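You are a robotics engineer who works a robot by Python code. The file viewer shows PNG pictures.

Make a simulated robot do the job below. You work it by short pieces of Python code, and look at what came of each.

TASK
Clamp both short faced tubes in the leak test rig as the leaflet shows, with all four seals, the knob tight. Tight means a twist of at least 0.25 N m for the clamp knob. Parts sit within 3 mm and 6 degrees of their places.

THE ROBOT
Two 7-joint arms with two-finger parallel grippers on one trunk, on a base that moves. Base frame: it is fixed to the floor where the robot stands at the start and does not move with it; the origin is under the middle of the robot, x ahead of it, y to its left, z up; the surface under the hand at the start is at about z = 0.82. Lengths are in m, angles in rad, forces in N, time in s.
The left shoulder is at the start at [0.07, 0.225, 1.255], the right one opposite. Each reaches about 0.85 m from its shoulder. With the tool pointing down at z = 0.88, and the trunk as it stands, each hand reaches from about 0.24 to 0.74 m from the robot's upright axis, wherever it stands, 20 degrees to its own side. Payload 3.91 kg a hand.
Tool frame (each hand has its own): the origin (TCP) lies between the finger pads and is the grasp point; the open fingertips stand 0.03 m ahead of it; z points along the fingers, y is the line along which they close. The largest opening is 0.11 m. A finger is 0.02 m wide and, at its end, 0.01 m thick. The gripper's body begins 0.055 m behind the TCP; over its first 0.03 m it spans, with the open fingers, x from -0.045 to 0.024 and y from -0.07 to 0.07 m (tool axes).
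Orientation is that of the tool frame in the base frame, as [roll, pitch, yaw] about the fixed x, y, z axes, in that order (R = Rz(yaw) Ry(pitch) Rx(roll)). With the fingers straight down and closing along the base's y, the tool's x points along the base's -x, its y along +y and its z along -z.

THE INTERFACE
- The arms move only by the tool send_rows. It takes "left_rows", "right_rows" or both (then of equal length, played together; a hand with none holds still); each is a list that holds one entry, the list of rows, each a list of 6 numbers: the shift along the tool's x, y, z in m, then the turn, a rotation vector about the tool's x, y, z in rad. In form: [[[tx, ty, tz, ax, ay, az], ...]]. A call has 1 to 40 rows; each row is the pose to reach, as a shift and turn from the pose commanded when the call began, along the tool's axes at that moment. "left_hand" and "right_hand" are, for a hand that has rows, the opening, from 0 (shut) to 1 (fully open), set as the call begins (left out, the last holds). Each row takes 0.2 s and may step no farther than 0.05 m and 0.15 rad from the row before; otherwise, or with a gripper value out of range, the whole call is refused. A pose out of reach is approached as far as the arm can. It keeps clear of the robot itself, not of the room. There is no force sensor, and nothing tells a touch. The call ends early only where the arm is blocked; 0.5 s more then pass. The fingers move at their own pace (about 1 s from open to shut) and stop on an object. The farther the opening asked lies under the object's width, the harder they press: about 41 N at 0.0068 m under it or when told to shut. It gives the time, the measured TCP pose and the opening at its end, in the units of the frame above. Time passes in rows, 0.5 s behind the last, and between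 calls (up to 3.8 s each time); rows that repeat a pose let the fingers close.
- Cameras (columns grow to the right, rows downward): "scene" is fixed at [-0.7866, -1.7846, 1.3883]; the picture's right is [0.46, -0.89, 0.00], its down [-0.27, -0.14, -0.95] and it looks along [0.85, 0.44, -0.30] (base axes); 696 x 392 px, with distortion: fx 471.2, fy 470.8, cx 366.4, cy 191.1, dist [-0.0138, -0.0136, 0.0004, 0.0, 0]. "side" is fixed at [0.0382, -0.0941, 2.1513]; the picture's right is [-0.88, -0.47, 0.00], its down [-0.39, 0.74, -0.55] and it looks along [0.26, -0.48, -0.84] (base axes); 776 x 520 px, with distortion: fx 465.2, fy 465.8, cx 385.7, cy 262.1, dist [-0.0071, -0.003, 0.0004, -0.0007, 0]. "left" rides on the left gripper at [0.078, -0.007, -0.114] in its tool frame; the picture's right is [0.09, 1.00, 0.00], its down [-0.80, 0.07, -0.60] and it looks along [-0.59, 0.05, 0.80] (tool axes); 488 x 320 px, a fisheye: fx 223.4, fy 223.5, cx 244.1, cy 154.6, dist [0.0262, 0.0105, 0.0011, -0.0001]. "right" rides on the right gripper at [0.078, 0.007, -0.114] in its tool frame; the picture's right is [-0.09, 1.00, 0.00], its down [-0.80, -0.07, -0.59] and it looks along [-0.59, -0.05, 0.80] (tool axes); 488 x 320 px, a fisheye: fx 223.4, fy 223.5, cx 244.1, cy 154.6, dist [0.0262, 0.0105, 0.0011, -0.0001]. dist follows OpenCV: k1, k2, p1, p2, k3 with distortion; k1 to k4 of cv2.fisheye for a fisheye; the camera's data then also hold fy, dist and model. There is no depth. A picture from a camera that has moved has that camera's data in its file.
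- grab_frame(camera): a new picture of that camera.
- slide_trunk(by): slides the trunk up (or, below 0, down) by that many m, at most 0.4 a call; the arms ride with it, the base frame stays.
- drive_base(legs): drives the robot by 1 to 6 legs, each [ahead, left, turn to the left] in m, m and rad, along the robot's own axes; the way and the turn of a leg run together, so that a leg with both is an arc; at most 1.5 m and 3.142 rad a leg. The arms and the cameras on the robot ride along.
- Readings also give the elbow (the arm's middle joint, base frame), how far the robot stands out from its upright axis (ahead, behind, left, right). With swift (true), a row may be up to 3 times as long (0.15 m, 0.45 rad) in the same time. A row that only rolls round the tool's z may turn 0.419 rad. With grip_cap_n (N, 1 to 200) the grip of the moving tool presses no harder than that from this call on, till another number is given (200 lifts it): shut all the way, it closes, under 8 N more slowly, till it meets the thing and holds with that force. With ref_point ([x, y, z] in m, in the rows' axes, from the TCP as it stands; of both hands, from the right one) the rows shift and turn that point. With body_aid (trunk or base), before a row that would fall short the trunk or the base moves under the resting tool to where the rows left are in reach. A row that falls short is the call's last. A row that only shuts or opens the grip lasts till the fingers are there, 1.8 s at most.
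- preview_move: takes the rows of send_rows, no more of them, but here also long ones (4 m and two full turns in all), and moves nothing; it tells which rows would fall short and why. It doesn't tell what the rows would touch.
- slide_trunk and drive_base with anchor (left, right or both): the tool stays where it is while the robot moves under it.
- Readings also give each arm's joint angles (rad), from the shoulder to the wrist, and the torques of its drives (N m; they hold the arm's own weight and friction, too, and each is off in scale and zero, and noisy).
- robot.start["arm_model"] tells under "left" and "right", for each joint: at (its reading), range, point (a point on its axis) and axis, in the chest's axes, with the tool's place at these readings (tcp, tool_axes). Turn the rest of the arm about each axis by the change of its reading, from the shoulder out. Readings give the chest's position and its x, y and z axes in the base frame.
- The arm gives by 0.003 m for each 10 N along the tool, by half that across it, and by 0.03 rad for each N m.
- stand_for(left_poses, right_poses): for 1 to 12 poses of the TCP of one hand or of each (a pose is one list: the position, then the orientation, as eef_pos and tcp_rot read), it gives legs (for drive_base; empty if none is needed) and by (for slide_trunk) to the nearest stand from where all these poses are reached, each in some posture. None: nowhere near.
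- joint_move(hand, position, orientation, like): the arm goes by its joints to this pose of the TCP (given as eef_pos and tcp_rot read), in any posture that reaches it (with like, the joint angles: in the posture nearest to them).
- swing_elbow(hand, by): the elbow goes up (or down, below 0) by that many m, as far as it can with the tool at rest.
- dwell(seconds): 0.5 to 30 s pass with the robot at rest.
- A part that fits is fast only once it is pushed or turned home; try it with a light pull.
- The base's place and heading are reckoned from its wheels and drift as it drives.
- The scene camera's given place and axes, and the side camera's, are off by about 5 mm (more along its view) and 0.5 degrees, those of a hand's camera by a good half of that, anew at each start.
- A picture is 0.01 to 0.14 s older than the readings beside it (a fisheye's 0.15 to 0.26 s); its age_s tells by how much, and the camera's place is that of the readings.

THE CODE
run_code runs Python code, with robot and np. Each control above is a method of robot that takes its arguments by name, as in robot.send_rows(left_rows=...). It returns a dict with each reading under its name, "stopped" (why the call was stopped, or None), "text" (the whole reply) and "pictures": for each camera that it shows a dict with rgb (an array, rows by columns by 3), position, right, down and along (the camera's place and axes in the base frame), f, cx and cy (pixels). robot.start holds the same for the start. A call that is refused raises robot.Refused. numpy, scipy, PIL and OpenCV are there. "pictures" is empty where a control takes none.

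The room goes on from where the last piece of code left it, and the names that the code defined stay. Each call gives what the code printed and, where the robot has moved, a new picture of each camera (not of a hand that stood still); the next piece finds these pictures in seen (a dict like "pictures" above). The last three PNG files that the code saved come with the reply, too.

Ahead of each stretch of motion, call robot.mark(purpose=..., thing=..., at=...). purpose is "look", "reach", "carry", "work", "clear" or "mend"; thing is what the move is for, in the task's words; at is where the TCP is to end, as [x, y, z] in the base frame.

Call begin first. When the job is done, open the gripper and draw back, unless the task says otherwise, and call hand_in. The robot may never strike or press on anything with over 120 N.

Request:
begin()

```text
The code runs in /workdir/runs/start0.
clock: 0.0
left_eef_pos: [0.5115, -0.0203, 1.2112]
left_tcp_rot: [3.14, -0.001, -3.14]
left_finger_gap: 0.1101
left_joint angles: [2.33, -0.052, -2.035, 1.18, -1.461, 0.88, 2.667]
left_joint torques: [14.22, 4.18, 2.61, -6.43, 0.09, -0.01, -0.3]
left_elbow: [0.2902, 0.1922, 1.4507]
right_eef_pos: [0.3971, -0.454, 1.2039]
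right_tcp_rot: [-3.141, -0.002, 3.141]
right_finger_gap: 0.1102
right_joint angles: [-0.033, 2.316, 0.105, 1.747, -1.466, 0.74, 1.843]
right_joint torques: [8.38, 11.06, 5.77, -4.01, -0.12, -0.09, -0.03]
right_elbow: [0.0985, -0.4455, 1.4571]
trunk travel left (down, up): [-0.75, 0.19]
robot x, y, heading: [0.0027, -0.0027, 0.001]
stands out: [0.563, 0.265, 0.284, 0.523]
chest position: [0.0052, -0.0024, 1.2557]
chest axes: [[1.0, 0.0, -0.0037], [0.0, 1.0, 0.0021], [0.0037, -0.0021, 1.0]]
at 0 s; pictures: scene, right, left, side
```

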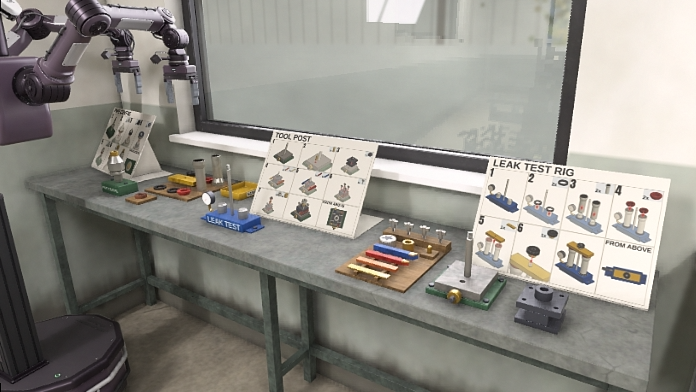

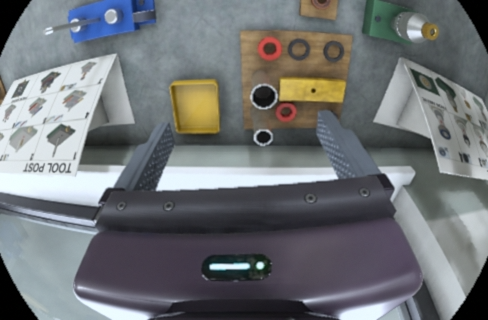

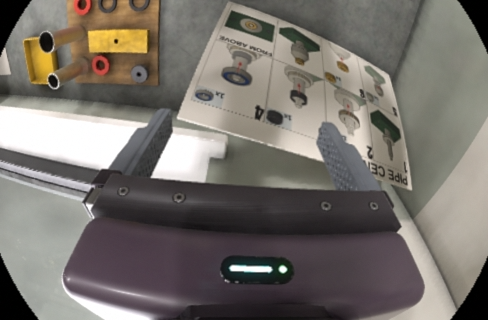

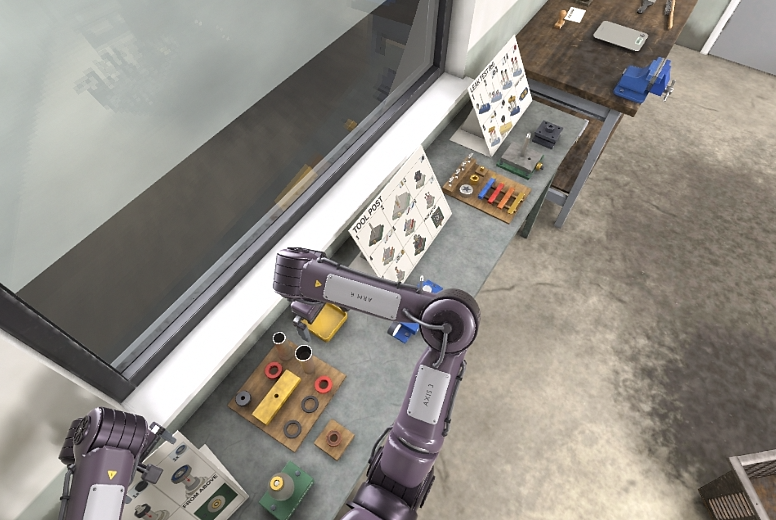

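```python
from PIL import Image
import cv2
print(robot.start.keys())
P=robot.start['pictures']
for k,v in P.items():
    print(k,{a:(b if a!='rgb' else b.shape) for a,b in v.items()})
def crop(img,x0,y0,x1,y1,s,name):
    im=Image.fromarray(img[y0:y1,x0:x1]).resize((int((x1-x0)*s),int((y1-y0)*s)),Image.LANCZOS); im.save(name)
crop(P['scene']['rgb'],465,150,680,315,6,'a.png')
crop(P['scene']['rgb'],85,130,285,240,6,'b.png')
crop(P['side']['rgb'],210,260,460,520,4,'c.png')
print(robot.start['arm_model'])
```

```text
dict_keys(['stopped', 'text', 'clock', 'left_eef_pos', 'left_tcp_rot', 'left_finger_gap', 'left_joint angles', 'left_joint torques', 'left_elbow', 'right_eef_pos', 'right_tcp_rot', 'right_finger_gap', 'right_joint angles', 'right_joint torques', 'right_elbow', 'trunk travel left (down, up)', 'robot x, y, heading', 'stands out', 'chest position', 'chest axes', 'pictures', 'arm_model'])
scene {'position': array([-0.7866, -1.7846,  1.3883]), 'right': array([ 0.4577, -0.8891,  0.    ]), 'down': array([-0.2706, -0.1393, -0.9526]), 'along': array([ 0.8469,  0.436 , -0.3043]), 'f': 471.2, 'cx': 366.4, 'cy': 191.1, 'fy': 470.8, 'dist': array([-0.0138, -0.0136,  0.0004,  0.    ,  0.    ]), 'model': 'radial', 'age_s': 0.118, 'rgb': (392, 696, 3)}
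right {'position': array([ 0.3192, -0.4459,  1.3168]), 'right': array([0.0891, 0.996 , 0.0011]), 'down': array([ 0.8014, -0.0724,  0.5937]), 'along': array([ 0.5915, -0.052 , -0.8047]), 'f': 223.4, 'cx': 244.1, 'cy': 154.6, 'fy': 223.5, 'dist': array([ 0.0262,  0.0105,  0.0011, -0.0001]), 'model': 'fisheye', 'age_s': 0.194, 'rgb': (320, 488, 3)}
left {'position': array([ 0.4336, -0.027 ,  1.3243]), 'right': array([-8.650e-02,  9.963e-01, -3.000e-04]), 'down': array([0.8009, 0.0697, 0.5948]), 'along': array([ 0.5925,  0.0512, -0.8039]), 'f': 223.4, 'cx': 244.1, 'cy': 154.6, 'fy': 223.5, 'dist': array([ 0.0262,  0.0105,  0.0011, -0.0001]), 'model': 'fisheye', 'age_s': 0.211, 'rgb': (320, 488, 3)}
side {'position': array([ 0.0382, -0.0941,  2.1513]), 'right': array([-0.8818, -0.4715,  0.    ]), 'down': array([-0.3948,  0.7384, -0.5467]), 'along': array([ 0.2578, -0.4821, -0.8373]), 'f': 465.2, 'cx': 385.7, 'cy': 262.1, 'fy': 465.8, 'dist': array([-0.0071, -0.003 ,  0.0004, -0.0007,  0.    ]), 'model': 'radial', 'age_s': 0.107, 'rgb': (520, 776, 3)}
{'left': {'at': [2.32967, -0.05201, -2.0354, 1.17984, -1.46014, 0.87912, 2.66651], 'range': [[-1.15192, 2.96706], [-0.40143, 2.56563], [-2.56563, 2.56563], [0.03491, 2.51327], [-1.46608, 1.46608], [-2.00713, 2.00713], [-3.00197, 3.00197]], 'point': [[0.0654, 0.1576, 0.0001], [0.0654, 0.2276, 0.0], [0.1304, 0.2231, 0.0621], [0.2876, 0.1946, 0.1999], [0.4499, -0.0405, 0.1969], [0.5016, -0.0142, 0.1493], [0.502, -0.0144, 0.0943]], 'axis': [[0.0, -1.0, 0.0021], [-0.6907, 0.0015, 0.7231], [-0.7221, 0.0506, -0.6899], [0.6344, 0.4461, -0.6313], [-0.5625, -0.2938, -0.7728], [-0.4569, 0.8895, -0.0056], [-0.0063, 0.0031, 1.0]], 'slides': [False, False, False, False, False, False, False], 'tcp': [0.5028, -0.0148, -0.0407], 'tool_axes': [[-1.0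, 0.0005, -0.0063], [0.0006, 1.0, -0.0031], [0.0063, -0.0031, -1.0]]}, 'right': {'at': [-0.03368, 2.31658, 0.10559, 1.74638, -1.4659, 0.73967, 1.8422], 'range': [[-1.15192, 2.96706], [-0.40143, 2.56563], [-2.56563, 2.56563], [0.03491, 2.51327], [-1.46608, 1.46608], [-2.00713, 2.00713], [-3.00197, 3.00197]], 'point': [[0.0654, -0.1524, 0.0008], [0.0654, -0.2224, 0.0009], [0.0672, -0.2884, 0.0621], [0.0914, -0.4409, 0.2058], [0.3739, -0.3985, 0.1988], [0.3878, -0.4474, 0.1436], [0.3881, -0.4475, 0.0886]], 'axis': [[0.0, -1.0, 0.0021], [-0.9995, 0.0001, 0.0301], [0.0204, -0.7331, 0.6798], [-0.0833, 0.6763, 0.7319], [0.1942, -0.7093, 0.6776], [0.9633, 0.2683, 0.0048], [0.006, -0.0033, -1.0]], 'slides': [False, False, False, False, False, False, False], 'tcp': [0.3889, -0.448, -0.0464], 'tool_axes': [[-1.0, -0.0002, -0.006], [-0.0002, 1.0, -0.0033], [0.006, -0.0033, -1.0]]}}
at 0 s; pictures: a.png, b.png, c.png
```

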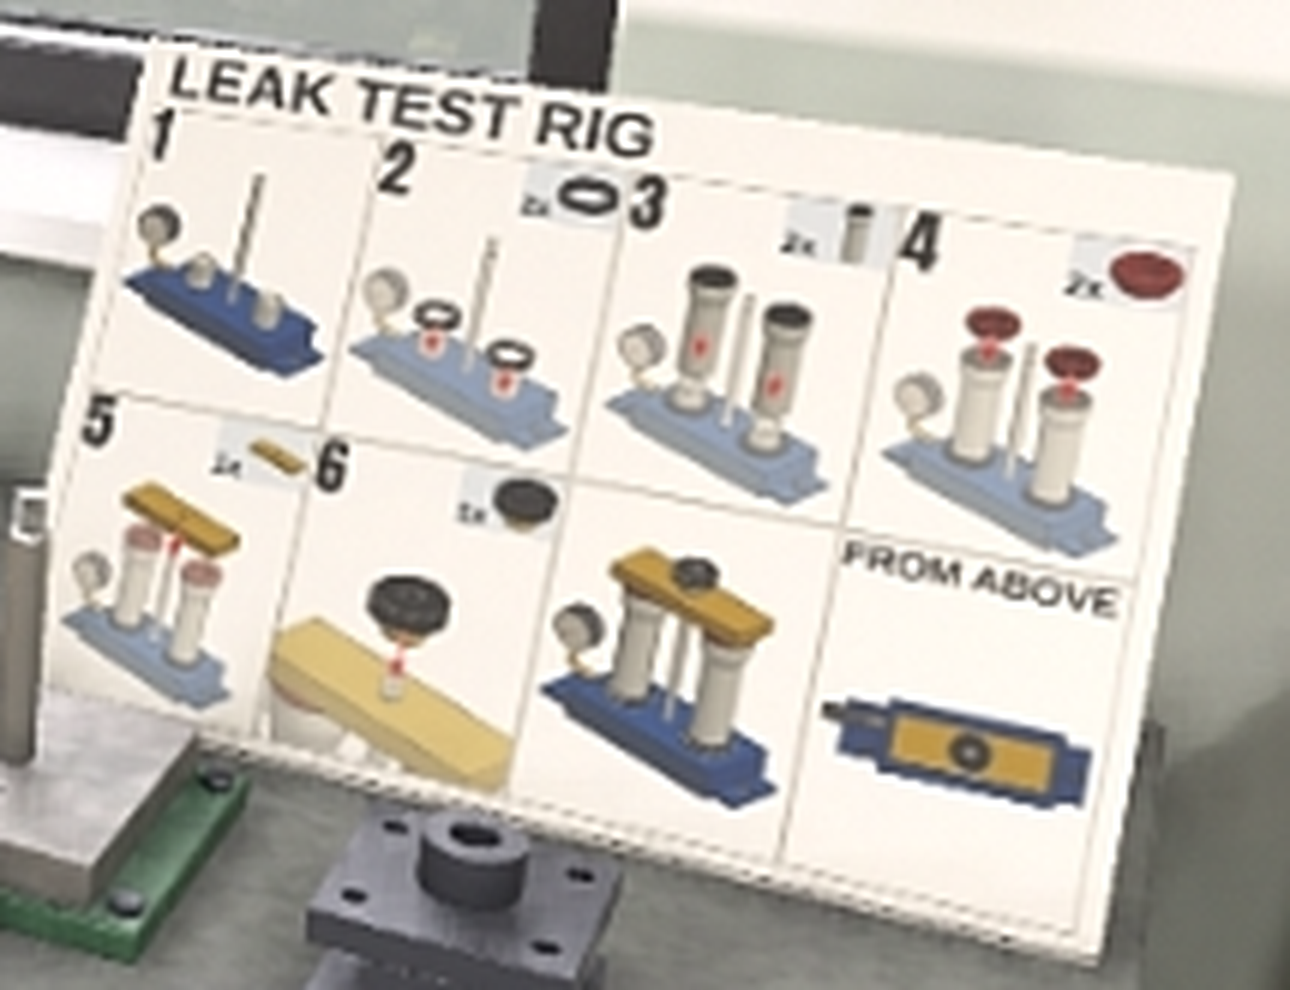

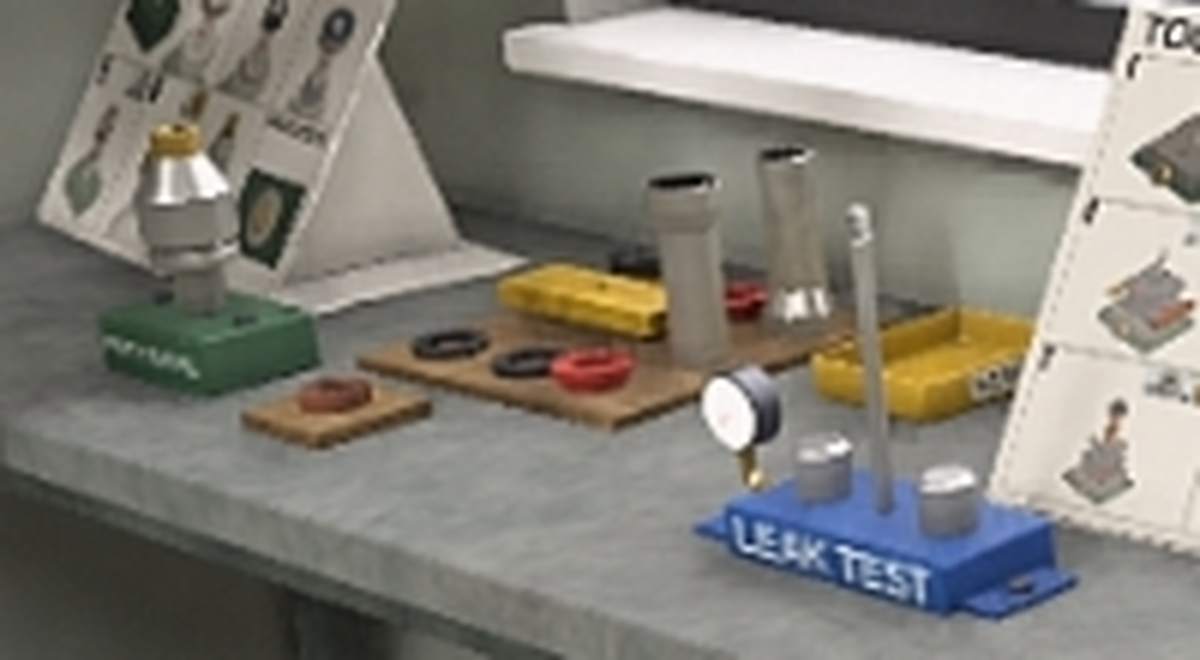

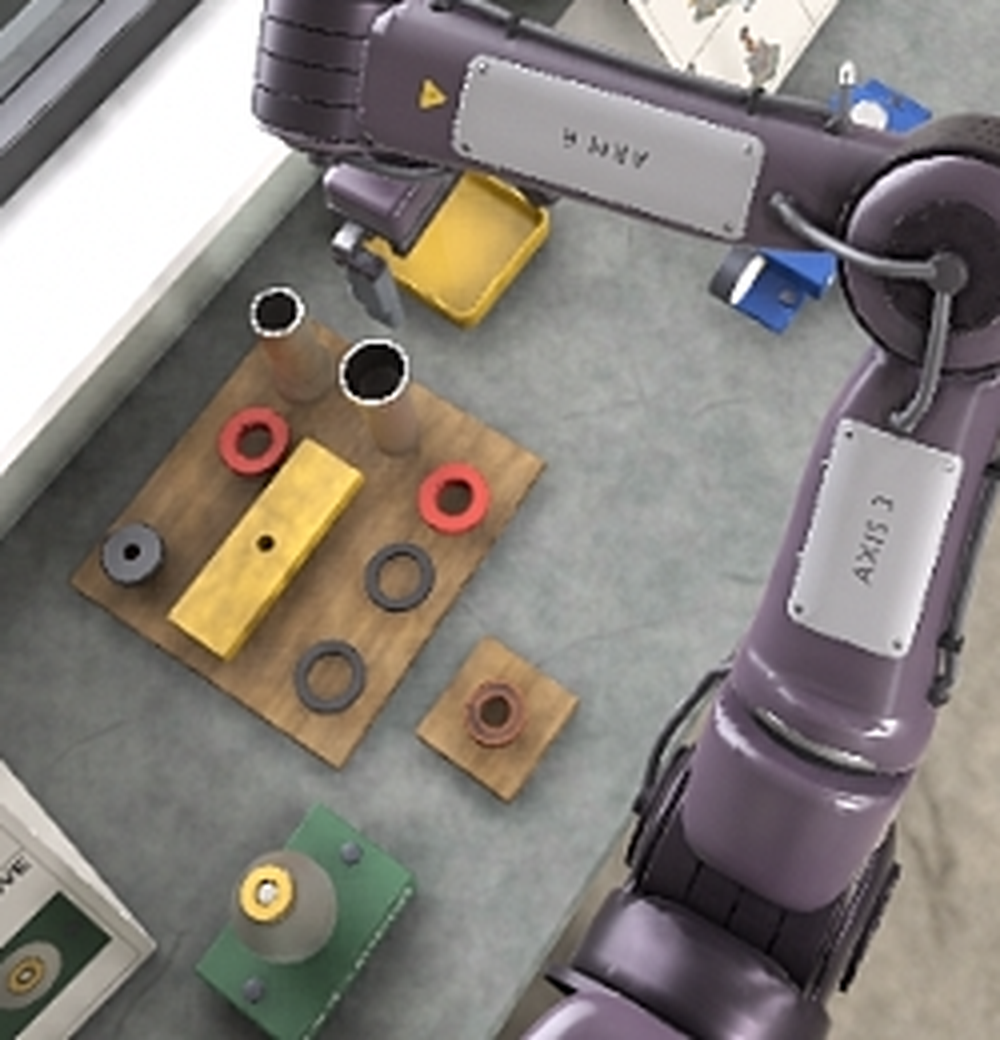

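```python
def crop(img,x0,y0,x1,y1,s,name,m=Image.BICUBIC):
    im=Image.fromarray(img[y0:y1,x0:x1]).resize((int((x1-x0)*s),int((y1-y0)*s)),m); im.save(name)
fr=[robot.grab_frame(camera='scene')['pictures']['scene']['rgb'].astype(float) for i in range(6)]
sc=np.mean(fr,0).astype(np.uint8)
print(np.std(fr,0).mean())
crop(sc,555,175,675,250,11,'a.png',Image.LANCZOS)
crop(P['right']['rgb'],220,0,380,155,7,'b.png',Image.LANCZOS)
crop(P['left']['rgb'],10,0,180,110,7,'c.png',Image.LANCZOS)
```

```text
0.6580119465565958
at 0 s; pictures: a.png, b.png, c.png
```

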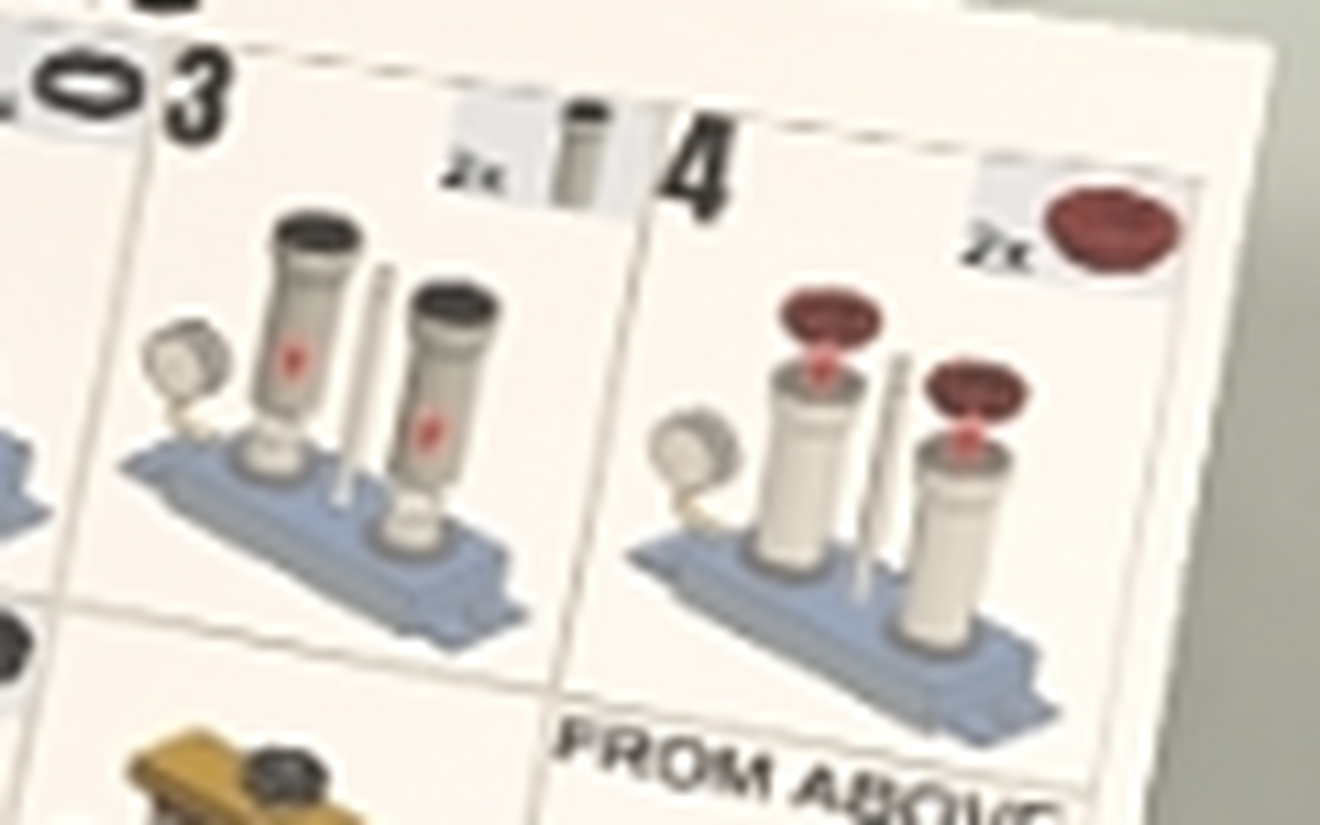

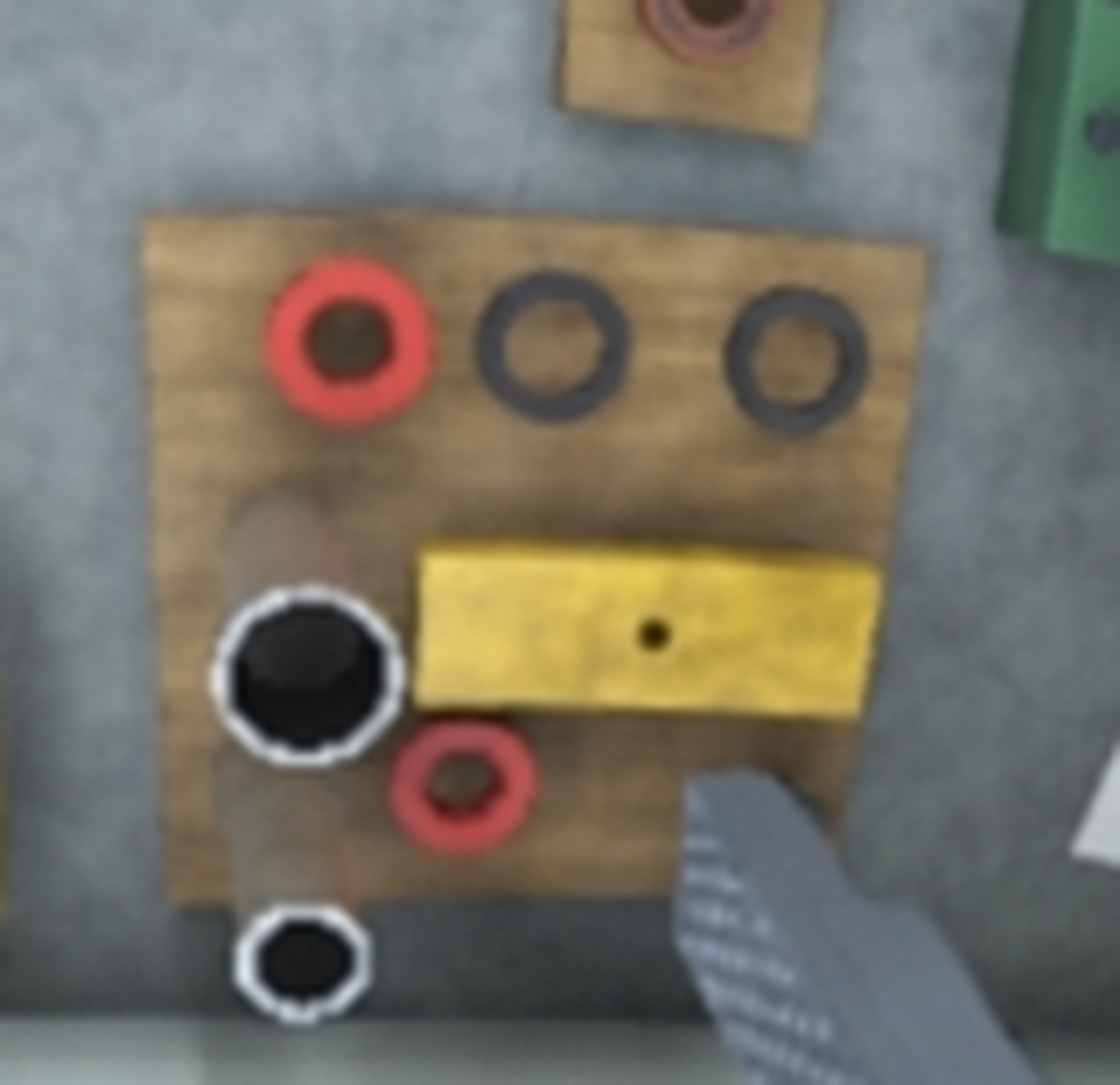

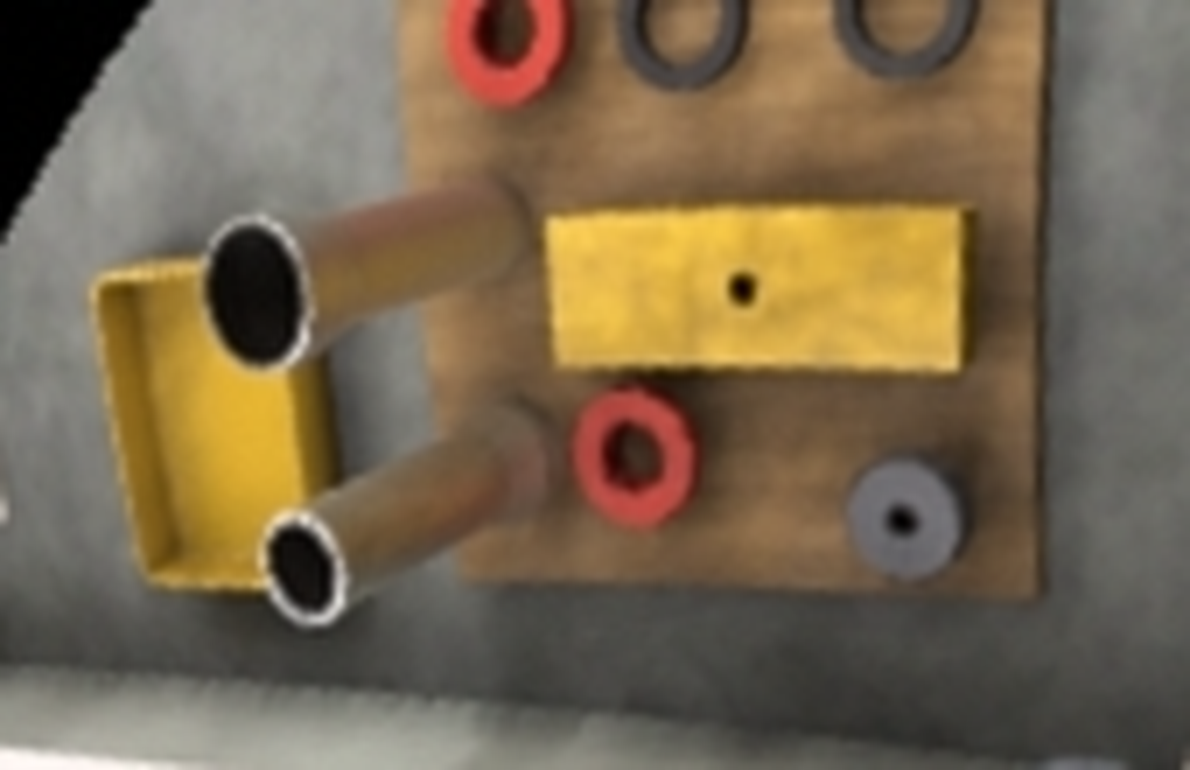

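```python
from scipy.spatial.transform import Rotation as Rot
from scipy.optimize import least_squares
def Kof(c): return np.array([[c['f'],0,c['cx']],[0,c.get('fy',c['f']),c['cy']],[0,0,1.]])
def Rof(c): return np.array([c['right'],c['down'],c['along']],float)
def ray(c,u,v):
    p=np.array([[[u,v]]],float)
    if c['model']=='fisheye':
        xd=(u-c['cx'])/c['f']; yd=(v-c['cy'])/c['fy']; td=np.hypot(xd,yd); th=td; k=c['dist']
        for i in range(20): th=td/(1+k[0]*th**2+k[1]*th**4+k[2]*th**6+k[3]*th**8)
        d=np.array([np.sin(th)*xd/max(td,1e-9),np.sin(th)*yd/max(td,1e-9),np.cos(th)])
    else:
        q=cv2.undistortPoints(p,Kof(c),np.array(c['dist'],float))[0,0]; d=np.array([q[0],q[1],1.])
    d=Rof(c).T@d
    return np.array(c['position'],float),d/np.linalg.norm(d)
def proj(c,X):
    X=np.atleast_2d(X).astype(float); Y=(X-c['position'])@Rof(c).T
    if c['model']=='fisheye':
        r=np.hypot(Y[:,0],Y[:,1]); th=np.arctan2(r,Y[:,2]); k=c['dist']
        td=th*(1+k[0]*th**2+k[1]*th**4+k[2]*th**6+k[3]*th**8)
        return np.stack([c['cx']+c['f']*td*Y[:,0]/np.maximum(r,1e-12),c['cy']+c['fy']*td*Y[:,1]/np.maximum(r,1e-12)],1)
    return cv2.projectPoints(Y,np.zeros(3),np.zeros(3),Kof(c),np.array(c['dist'],float))[0][:,0]
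def onz(c,u,v,z):
    o,d=ray(c,u,v); return o+d*(z-o[2])/d[2]
def tri(obs):
    A=np.zeros((3,3));b=np.zeros(3)
    for c,u,v in obs:
        o,d=ray(c,u,v); M=np.eye(3)-np.outer(d,d); w=1
        A+=M;b+=M@o
    X=np.linalg.solve(A,b)
    return X,[np.round(proj(c,X)[0]-[u,v],1).tolist() for c,u,v in obs]
np.set_printoptions(precision=4,suppress=True,linewidth=160)
def px(x0,y0,s): return lambda x,y:(x0+(x+0.5)/s-0.5,y0+(y+0.5)/s-0.5)
fR=px(220,0,7); fL=px(10,0,7); fS=px(210,260,4); fC=px(85,130,6)
R0,L0,S0,C0=P['right'],P['left'],P['side'],P['scene']
items={
'tubeA_top':[(R0,*fR(307,676)),(L0,*fL(256,292)),(S0,*fS(374,371)),(C0,*fC(683,181))],
'tubeB_top':[(R0,*fR(303,962)),(L0,*fL(305,568)),(S0,*fS(277,311)),(C0,*fC(786,153))],
'red1':[(R0,*fR(349,340)),(L0,*fL(507,28)),(S0,*fS(454,497)),(C0,*fC(592,360))],
'red2':[(R0,*fR(463,784)),(L0,*fL(635,456)),(S0,*fS(254,441))],
'blk1':[(R0,*fR(552,346)),(S0,*fS(399,577)),(C0,*fC(530,360))],
'blk2':[(R0,*fR(796,360)),(S0,*fS(330,677)),(C0,*fC(449,341))],
'barhole':[(R0,*fR(654,634)),(L0,*fL(742,288)),(S0,*fS(265,543)),(C0,*fC(603,285))],
'knob':[(L0,*fL(902,520)),(S0,*fS(131,552))],
'brown':[(R0,*fR(712,0)),(S0,*fS(495,712)),(C0,*fC(335,386))],
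'boardc1':[(R0,*fR(143,215)),(S0,*fS(546,463)),(C0,*fC(612,416))],
'boardc2':[(R0,*fR(930,250)),(S0,*fS(339,768)),(C0,*fC(357,358))],
}
for k,o in items.items(): print(k,*tri(o))
crop(R0['rgb'],30,0,180,70,8,'a.png',Image.LANCZOS)
crop(sc,190,155,270,240,12,'b.png',Image.LANCZOS)
crop(sc,115,145,260,210,9,'c.png',Image.LANCZOS)
```

```text
tubeA_top [ 0.4662 -0.4202  0.9538] [[2.8, 0.9], [-1.9, 0.9], [0.7, -0.5], [-0.2, 1.1]]
tubeB_top [ 0.5507 -0.4252  0.9537] [[2.5, 1.2], [-1.9, 0.7], [0.5, -0.5], [-0.3, 1.3]]
red1 [ 0.4007 -0.3952  0.8499] [[2.8, 0.6], [-1.9, 0.3], [0.3, -0.5], [-0.1, 1.0]]
red2 [ 0.5541 -0.3652  0.8377] [[0.7, 0.2], [0.4, 0.4], [1.0, -0.4]]
blk1 [ 0.406  -0.3334  0.8416] [[2.4, 0.5], [1.0, -1.3], [0.1, 0.5]]
blk2 [ 0.4102 -0.2541  0.8414] [[2.6, 0.4], [1.0, -1.4], [0.3, 0.6]]
barhole [ 0.4952 -0.3035  0.8624] [[2.7, 1.0], [-1.5, 0.5], [0.8, -0.7], [-0.2, 1.1]]
knob [ 0.5734 -0.2514  0.8622] [[-0.2, 0.5], [0.3, 0.3]]
brown [ 0.2991 -0.2861  0.8477] [[2.4, -0.4], [0.4, -1.4], [0.3, 0.6]]
boardc1 [ 0.3596 -0.4538  0.8368] [[1.7, 0.2], [0.5, -1.3], [-0.3, 0.3]]
boardc2 [ 0.3741 -0.208   0.8335] [[2.0, 0.3], [0.7, -1.2], [0.1, 0.6]]
at 0 s; pictures: a.png, b.png, c.png
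```

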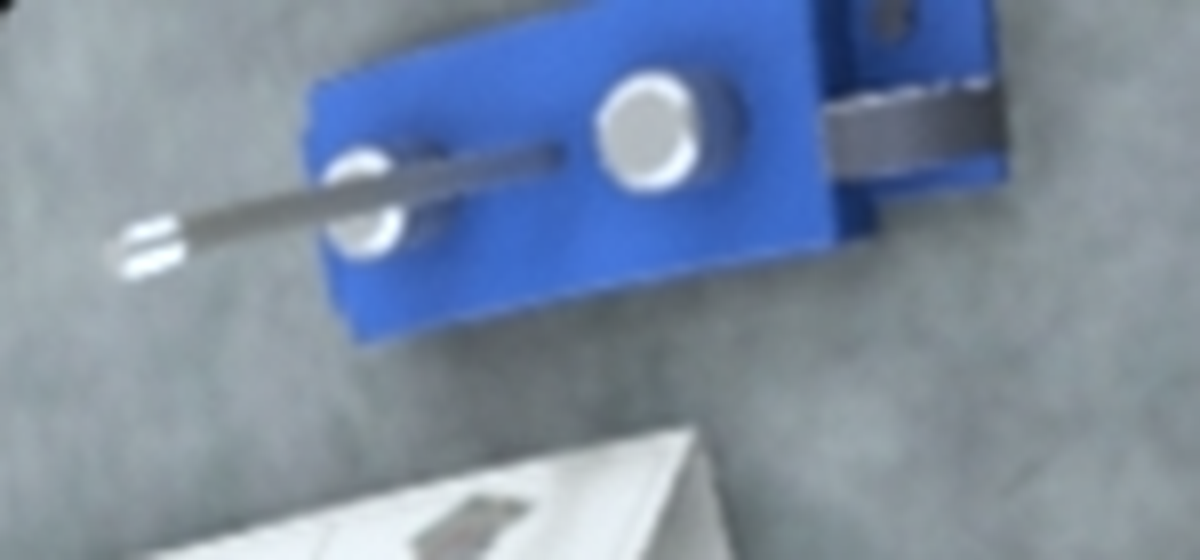

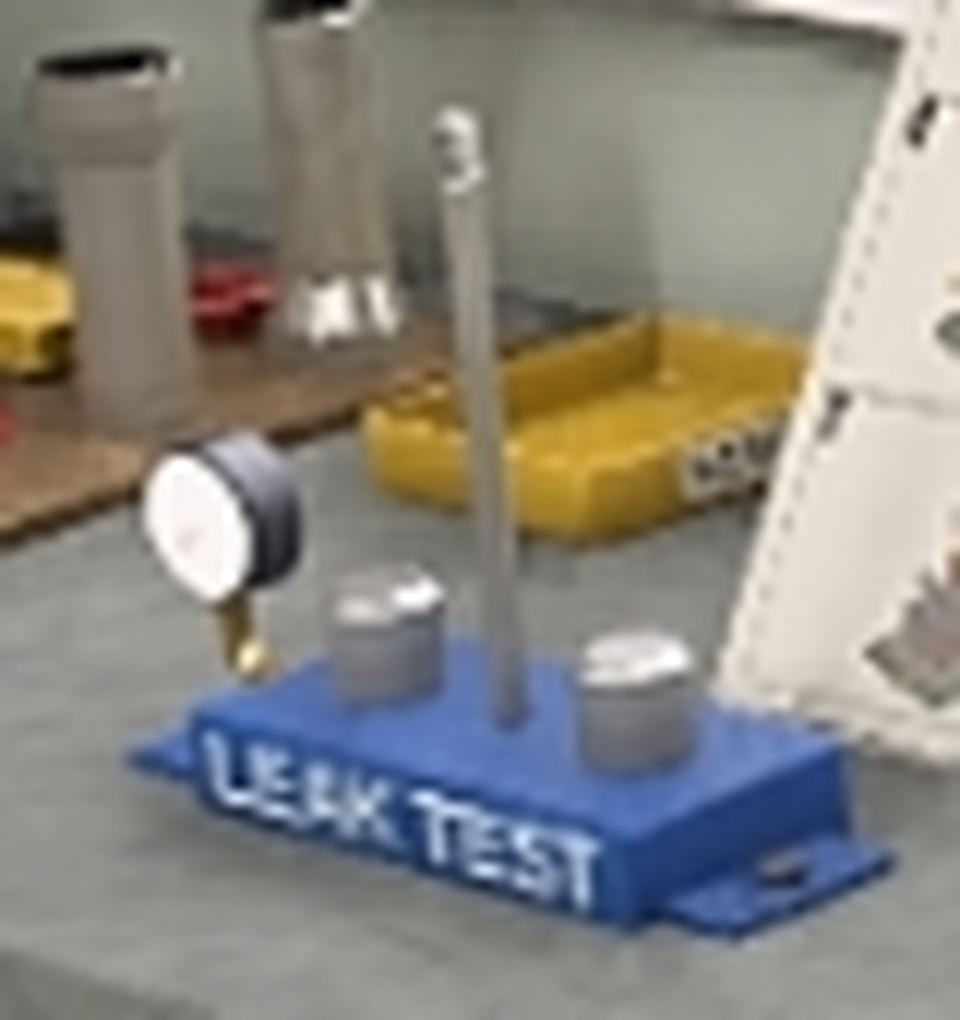

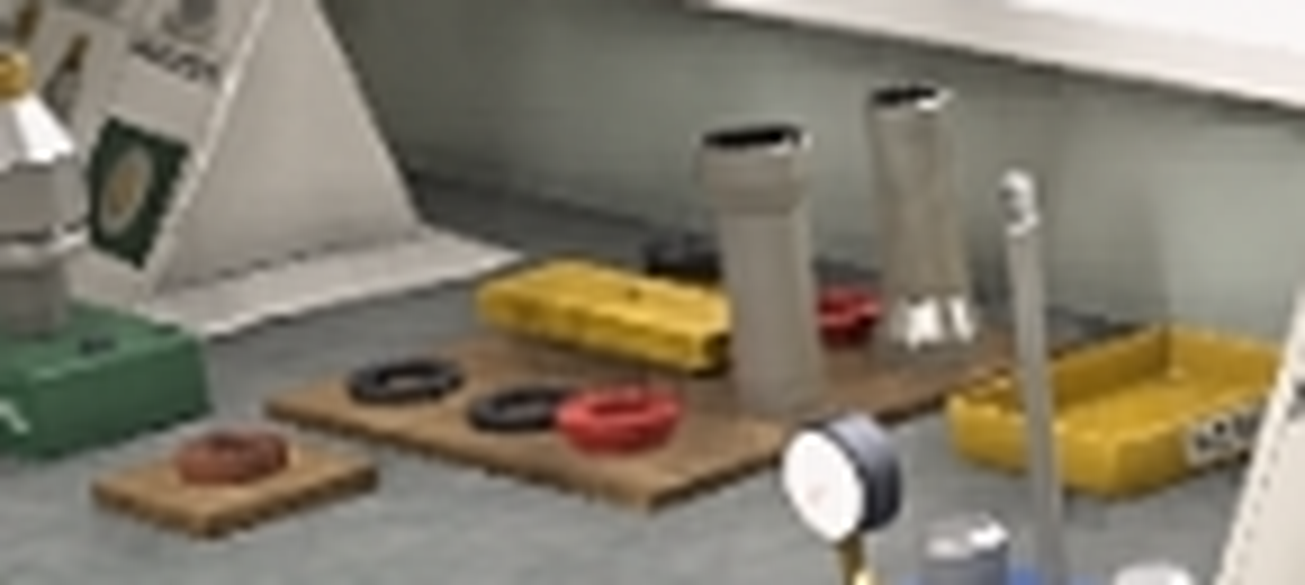

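```python
fR2=px(30,0,8); fC2=px(190,155,12)
items2={
'spigL_top':[(R0,*fR2(648,131)),(C0,*fC2(388,592))],
'spigR_top':[(R0,*fR2(362,203)),(C0,*fC2(637,657)),(S0,*fS(868,113))],
'stud_top':[(R0,*fR2(118,254)),(C0,*fC2(455,115)),(S0,*fS(848,66))],
'stud_bot':[(R0,*fR2(555,156)),(C0,*fC2(510,720))],
'blk_corner_farR':[(R0,*fR2(358,343)),(C0,*fC2(845,738))],
'blk_corner_nearR':[(R0,*fR2(310,90)),(C0,*fC2(625,835))],
'gauge':[(R0,*fR2(915,130)),(C0,*fC2(222,515)),(S0,*fS(737,277))],
'leaflet_corner':[(R0,*fR2(693,428)),(C0,*fC2(718,695))],
'toolpost_topL':[(C0,274,129),(S0,347,230)],
'toolpost_topR':[(C0,378,143),(S0,421,144)],
'pipecentre_top':[(C0,*fC(172,130)),(S0,*fS(267,892))],
}
for k,o in items2.items(): print(k,*tri(o))
# orthographic views
def ortho(c,z,x0,x1,y0,y1,res,img=None):
    xs=np.arange(x1,x0,-res); ys=np.arange(y1,y0,-res)
    X,Y=np.meshgrid(xs,ys,indexing='ij')
    uv=proj(c,np.stack([X.ravel(),Y.ravel(),np.full(X.size,z)],1)).reshape(*X.shape,2).astype(np.float32)
    return cv2.remap(c['rgb'] if img is None else img,uv[...,0],uv[...,1],cv2.INTER_CUBIC)
Image.fromarray(ortho(S0,0.83,0.15,0.8,-1.0,0.1,0.001)).save('a.png')
Image.fromarray(ortho(R0,0.83,0.15,0.8,-1.0,0.1,0.001)).save('b.png')
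crop(sc,0,0,348,392,3,'c.png',Image.LANCZOS)
```

```text
spigL_top [ 0.2792 -0.7063  0.8835] [[-0.5, 1.0], [-0.6, 0.3]]
spigR_top [ 0.2702 -0.8005  0.8828] [[-0.4, 1.0], [-0.9, 0.4], [-0.0, -0.2]]
stud_top [ 0.2743 -0.7511  1.0224] [[-0.5, 0.7], [-0.7, 0.4], [-0.2, -0.4]]
stud_bot [ 0.274  -0.7523  0.8565] [[-0.3, 0.6], [-0.4, 0.2]]
blk_corner_farR [ 0.3052 -0.839   0.8551] [[-0.5, 0.9], [-0.7, 0.4]]
blk_corner_nearR [ 0.2288 -0.8316  0.8539] [[-0.3, 0.6], [-0.4, 0.2]]
gauge [ 0.2967 -0.6287  0.8881] [[1.2, -0.4], [-0.6, 0.3], [-0.1, -1.5]]
leaflet_corner [ 0.3613 -0.7458  0.8332] [[-0.4, 0.9], [-0.6, 0.3]]
toolpost_topL [ 0.5145 -0.7498  1.0934] [[-0.6, 0.5], [-0.2, -0.9]]
toolpost_topR [ 0.4822 -1.1691  1.0898] [[-0.6, 0.6], [-0.1, -0.8]]
pipecentre_top [ 0.333  -0.1164  0.9873] [[0.1, -0.0], [0.1, 0.1]]
at 0 s; pictures: a.png, b.png, c.png
```

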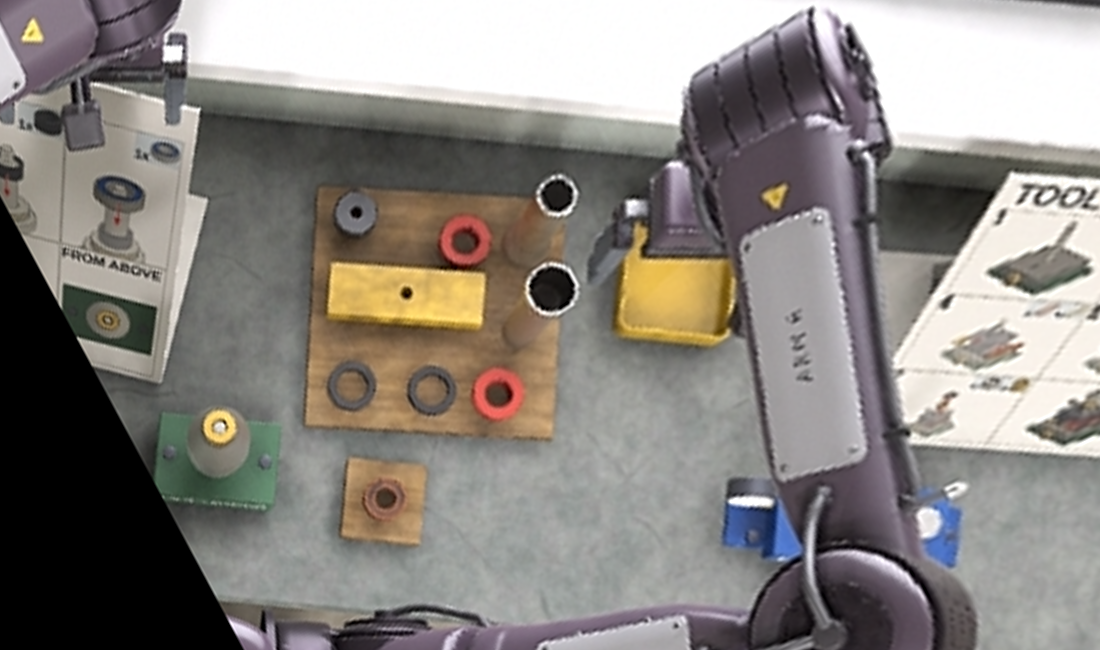

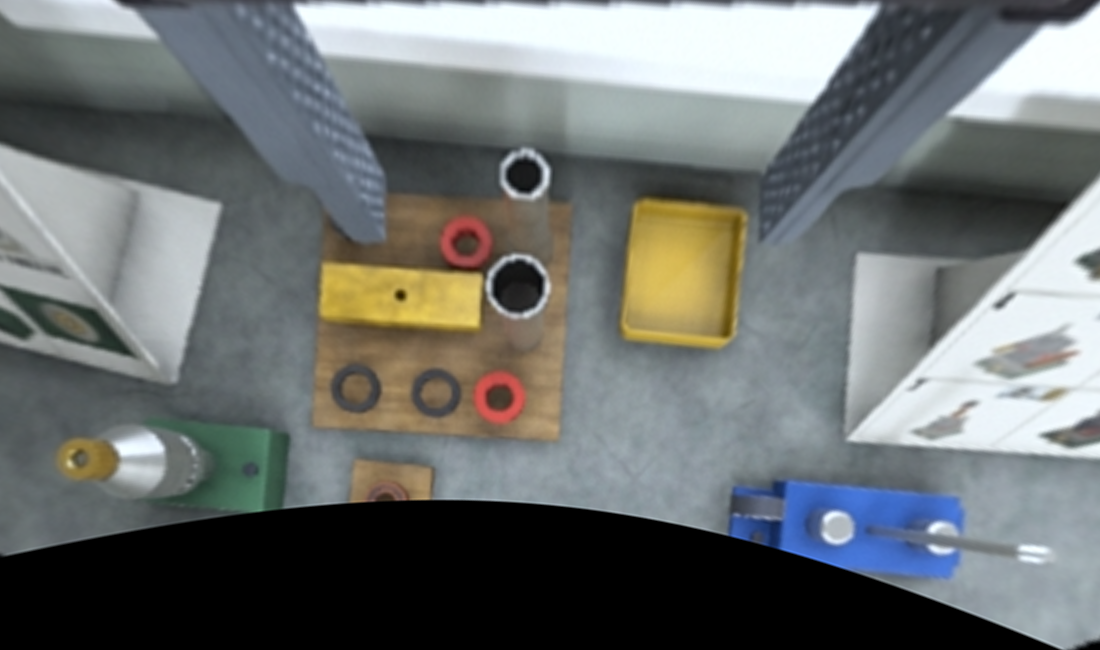

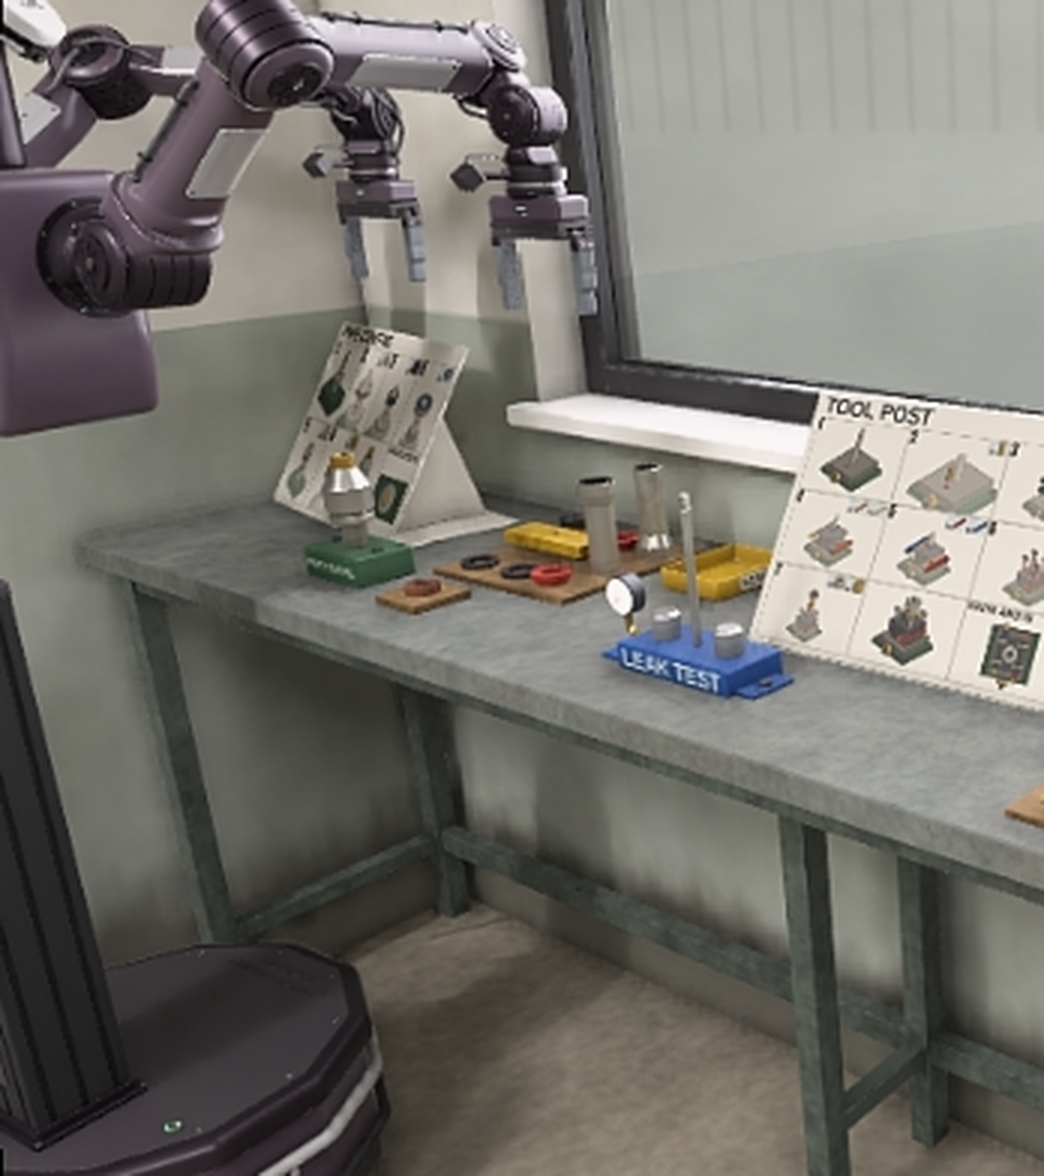

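```python
crop(R0['rgb'],330,40,488,240,6,'a.png',Image.LANCZOS)
crop(L0['rgb'],130,60,290,220,6,'b.png',Image.LANCZOS)
crop(S0['rgb'],60,330,260,520,5,'c.png',Image.LANCZOS)
```

```text
at 0 s; pictures: a.png, b.png, c.png
```

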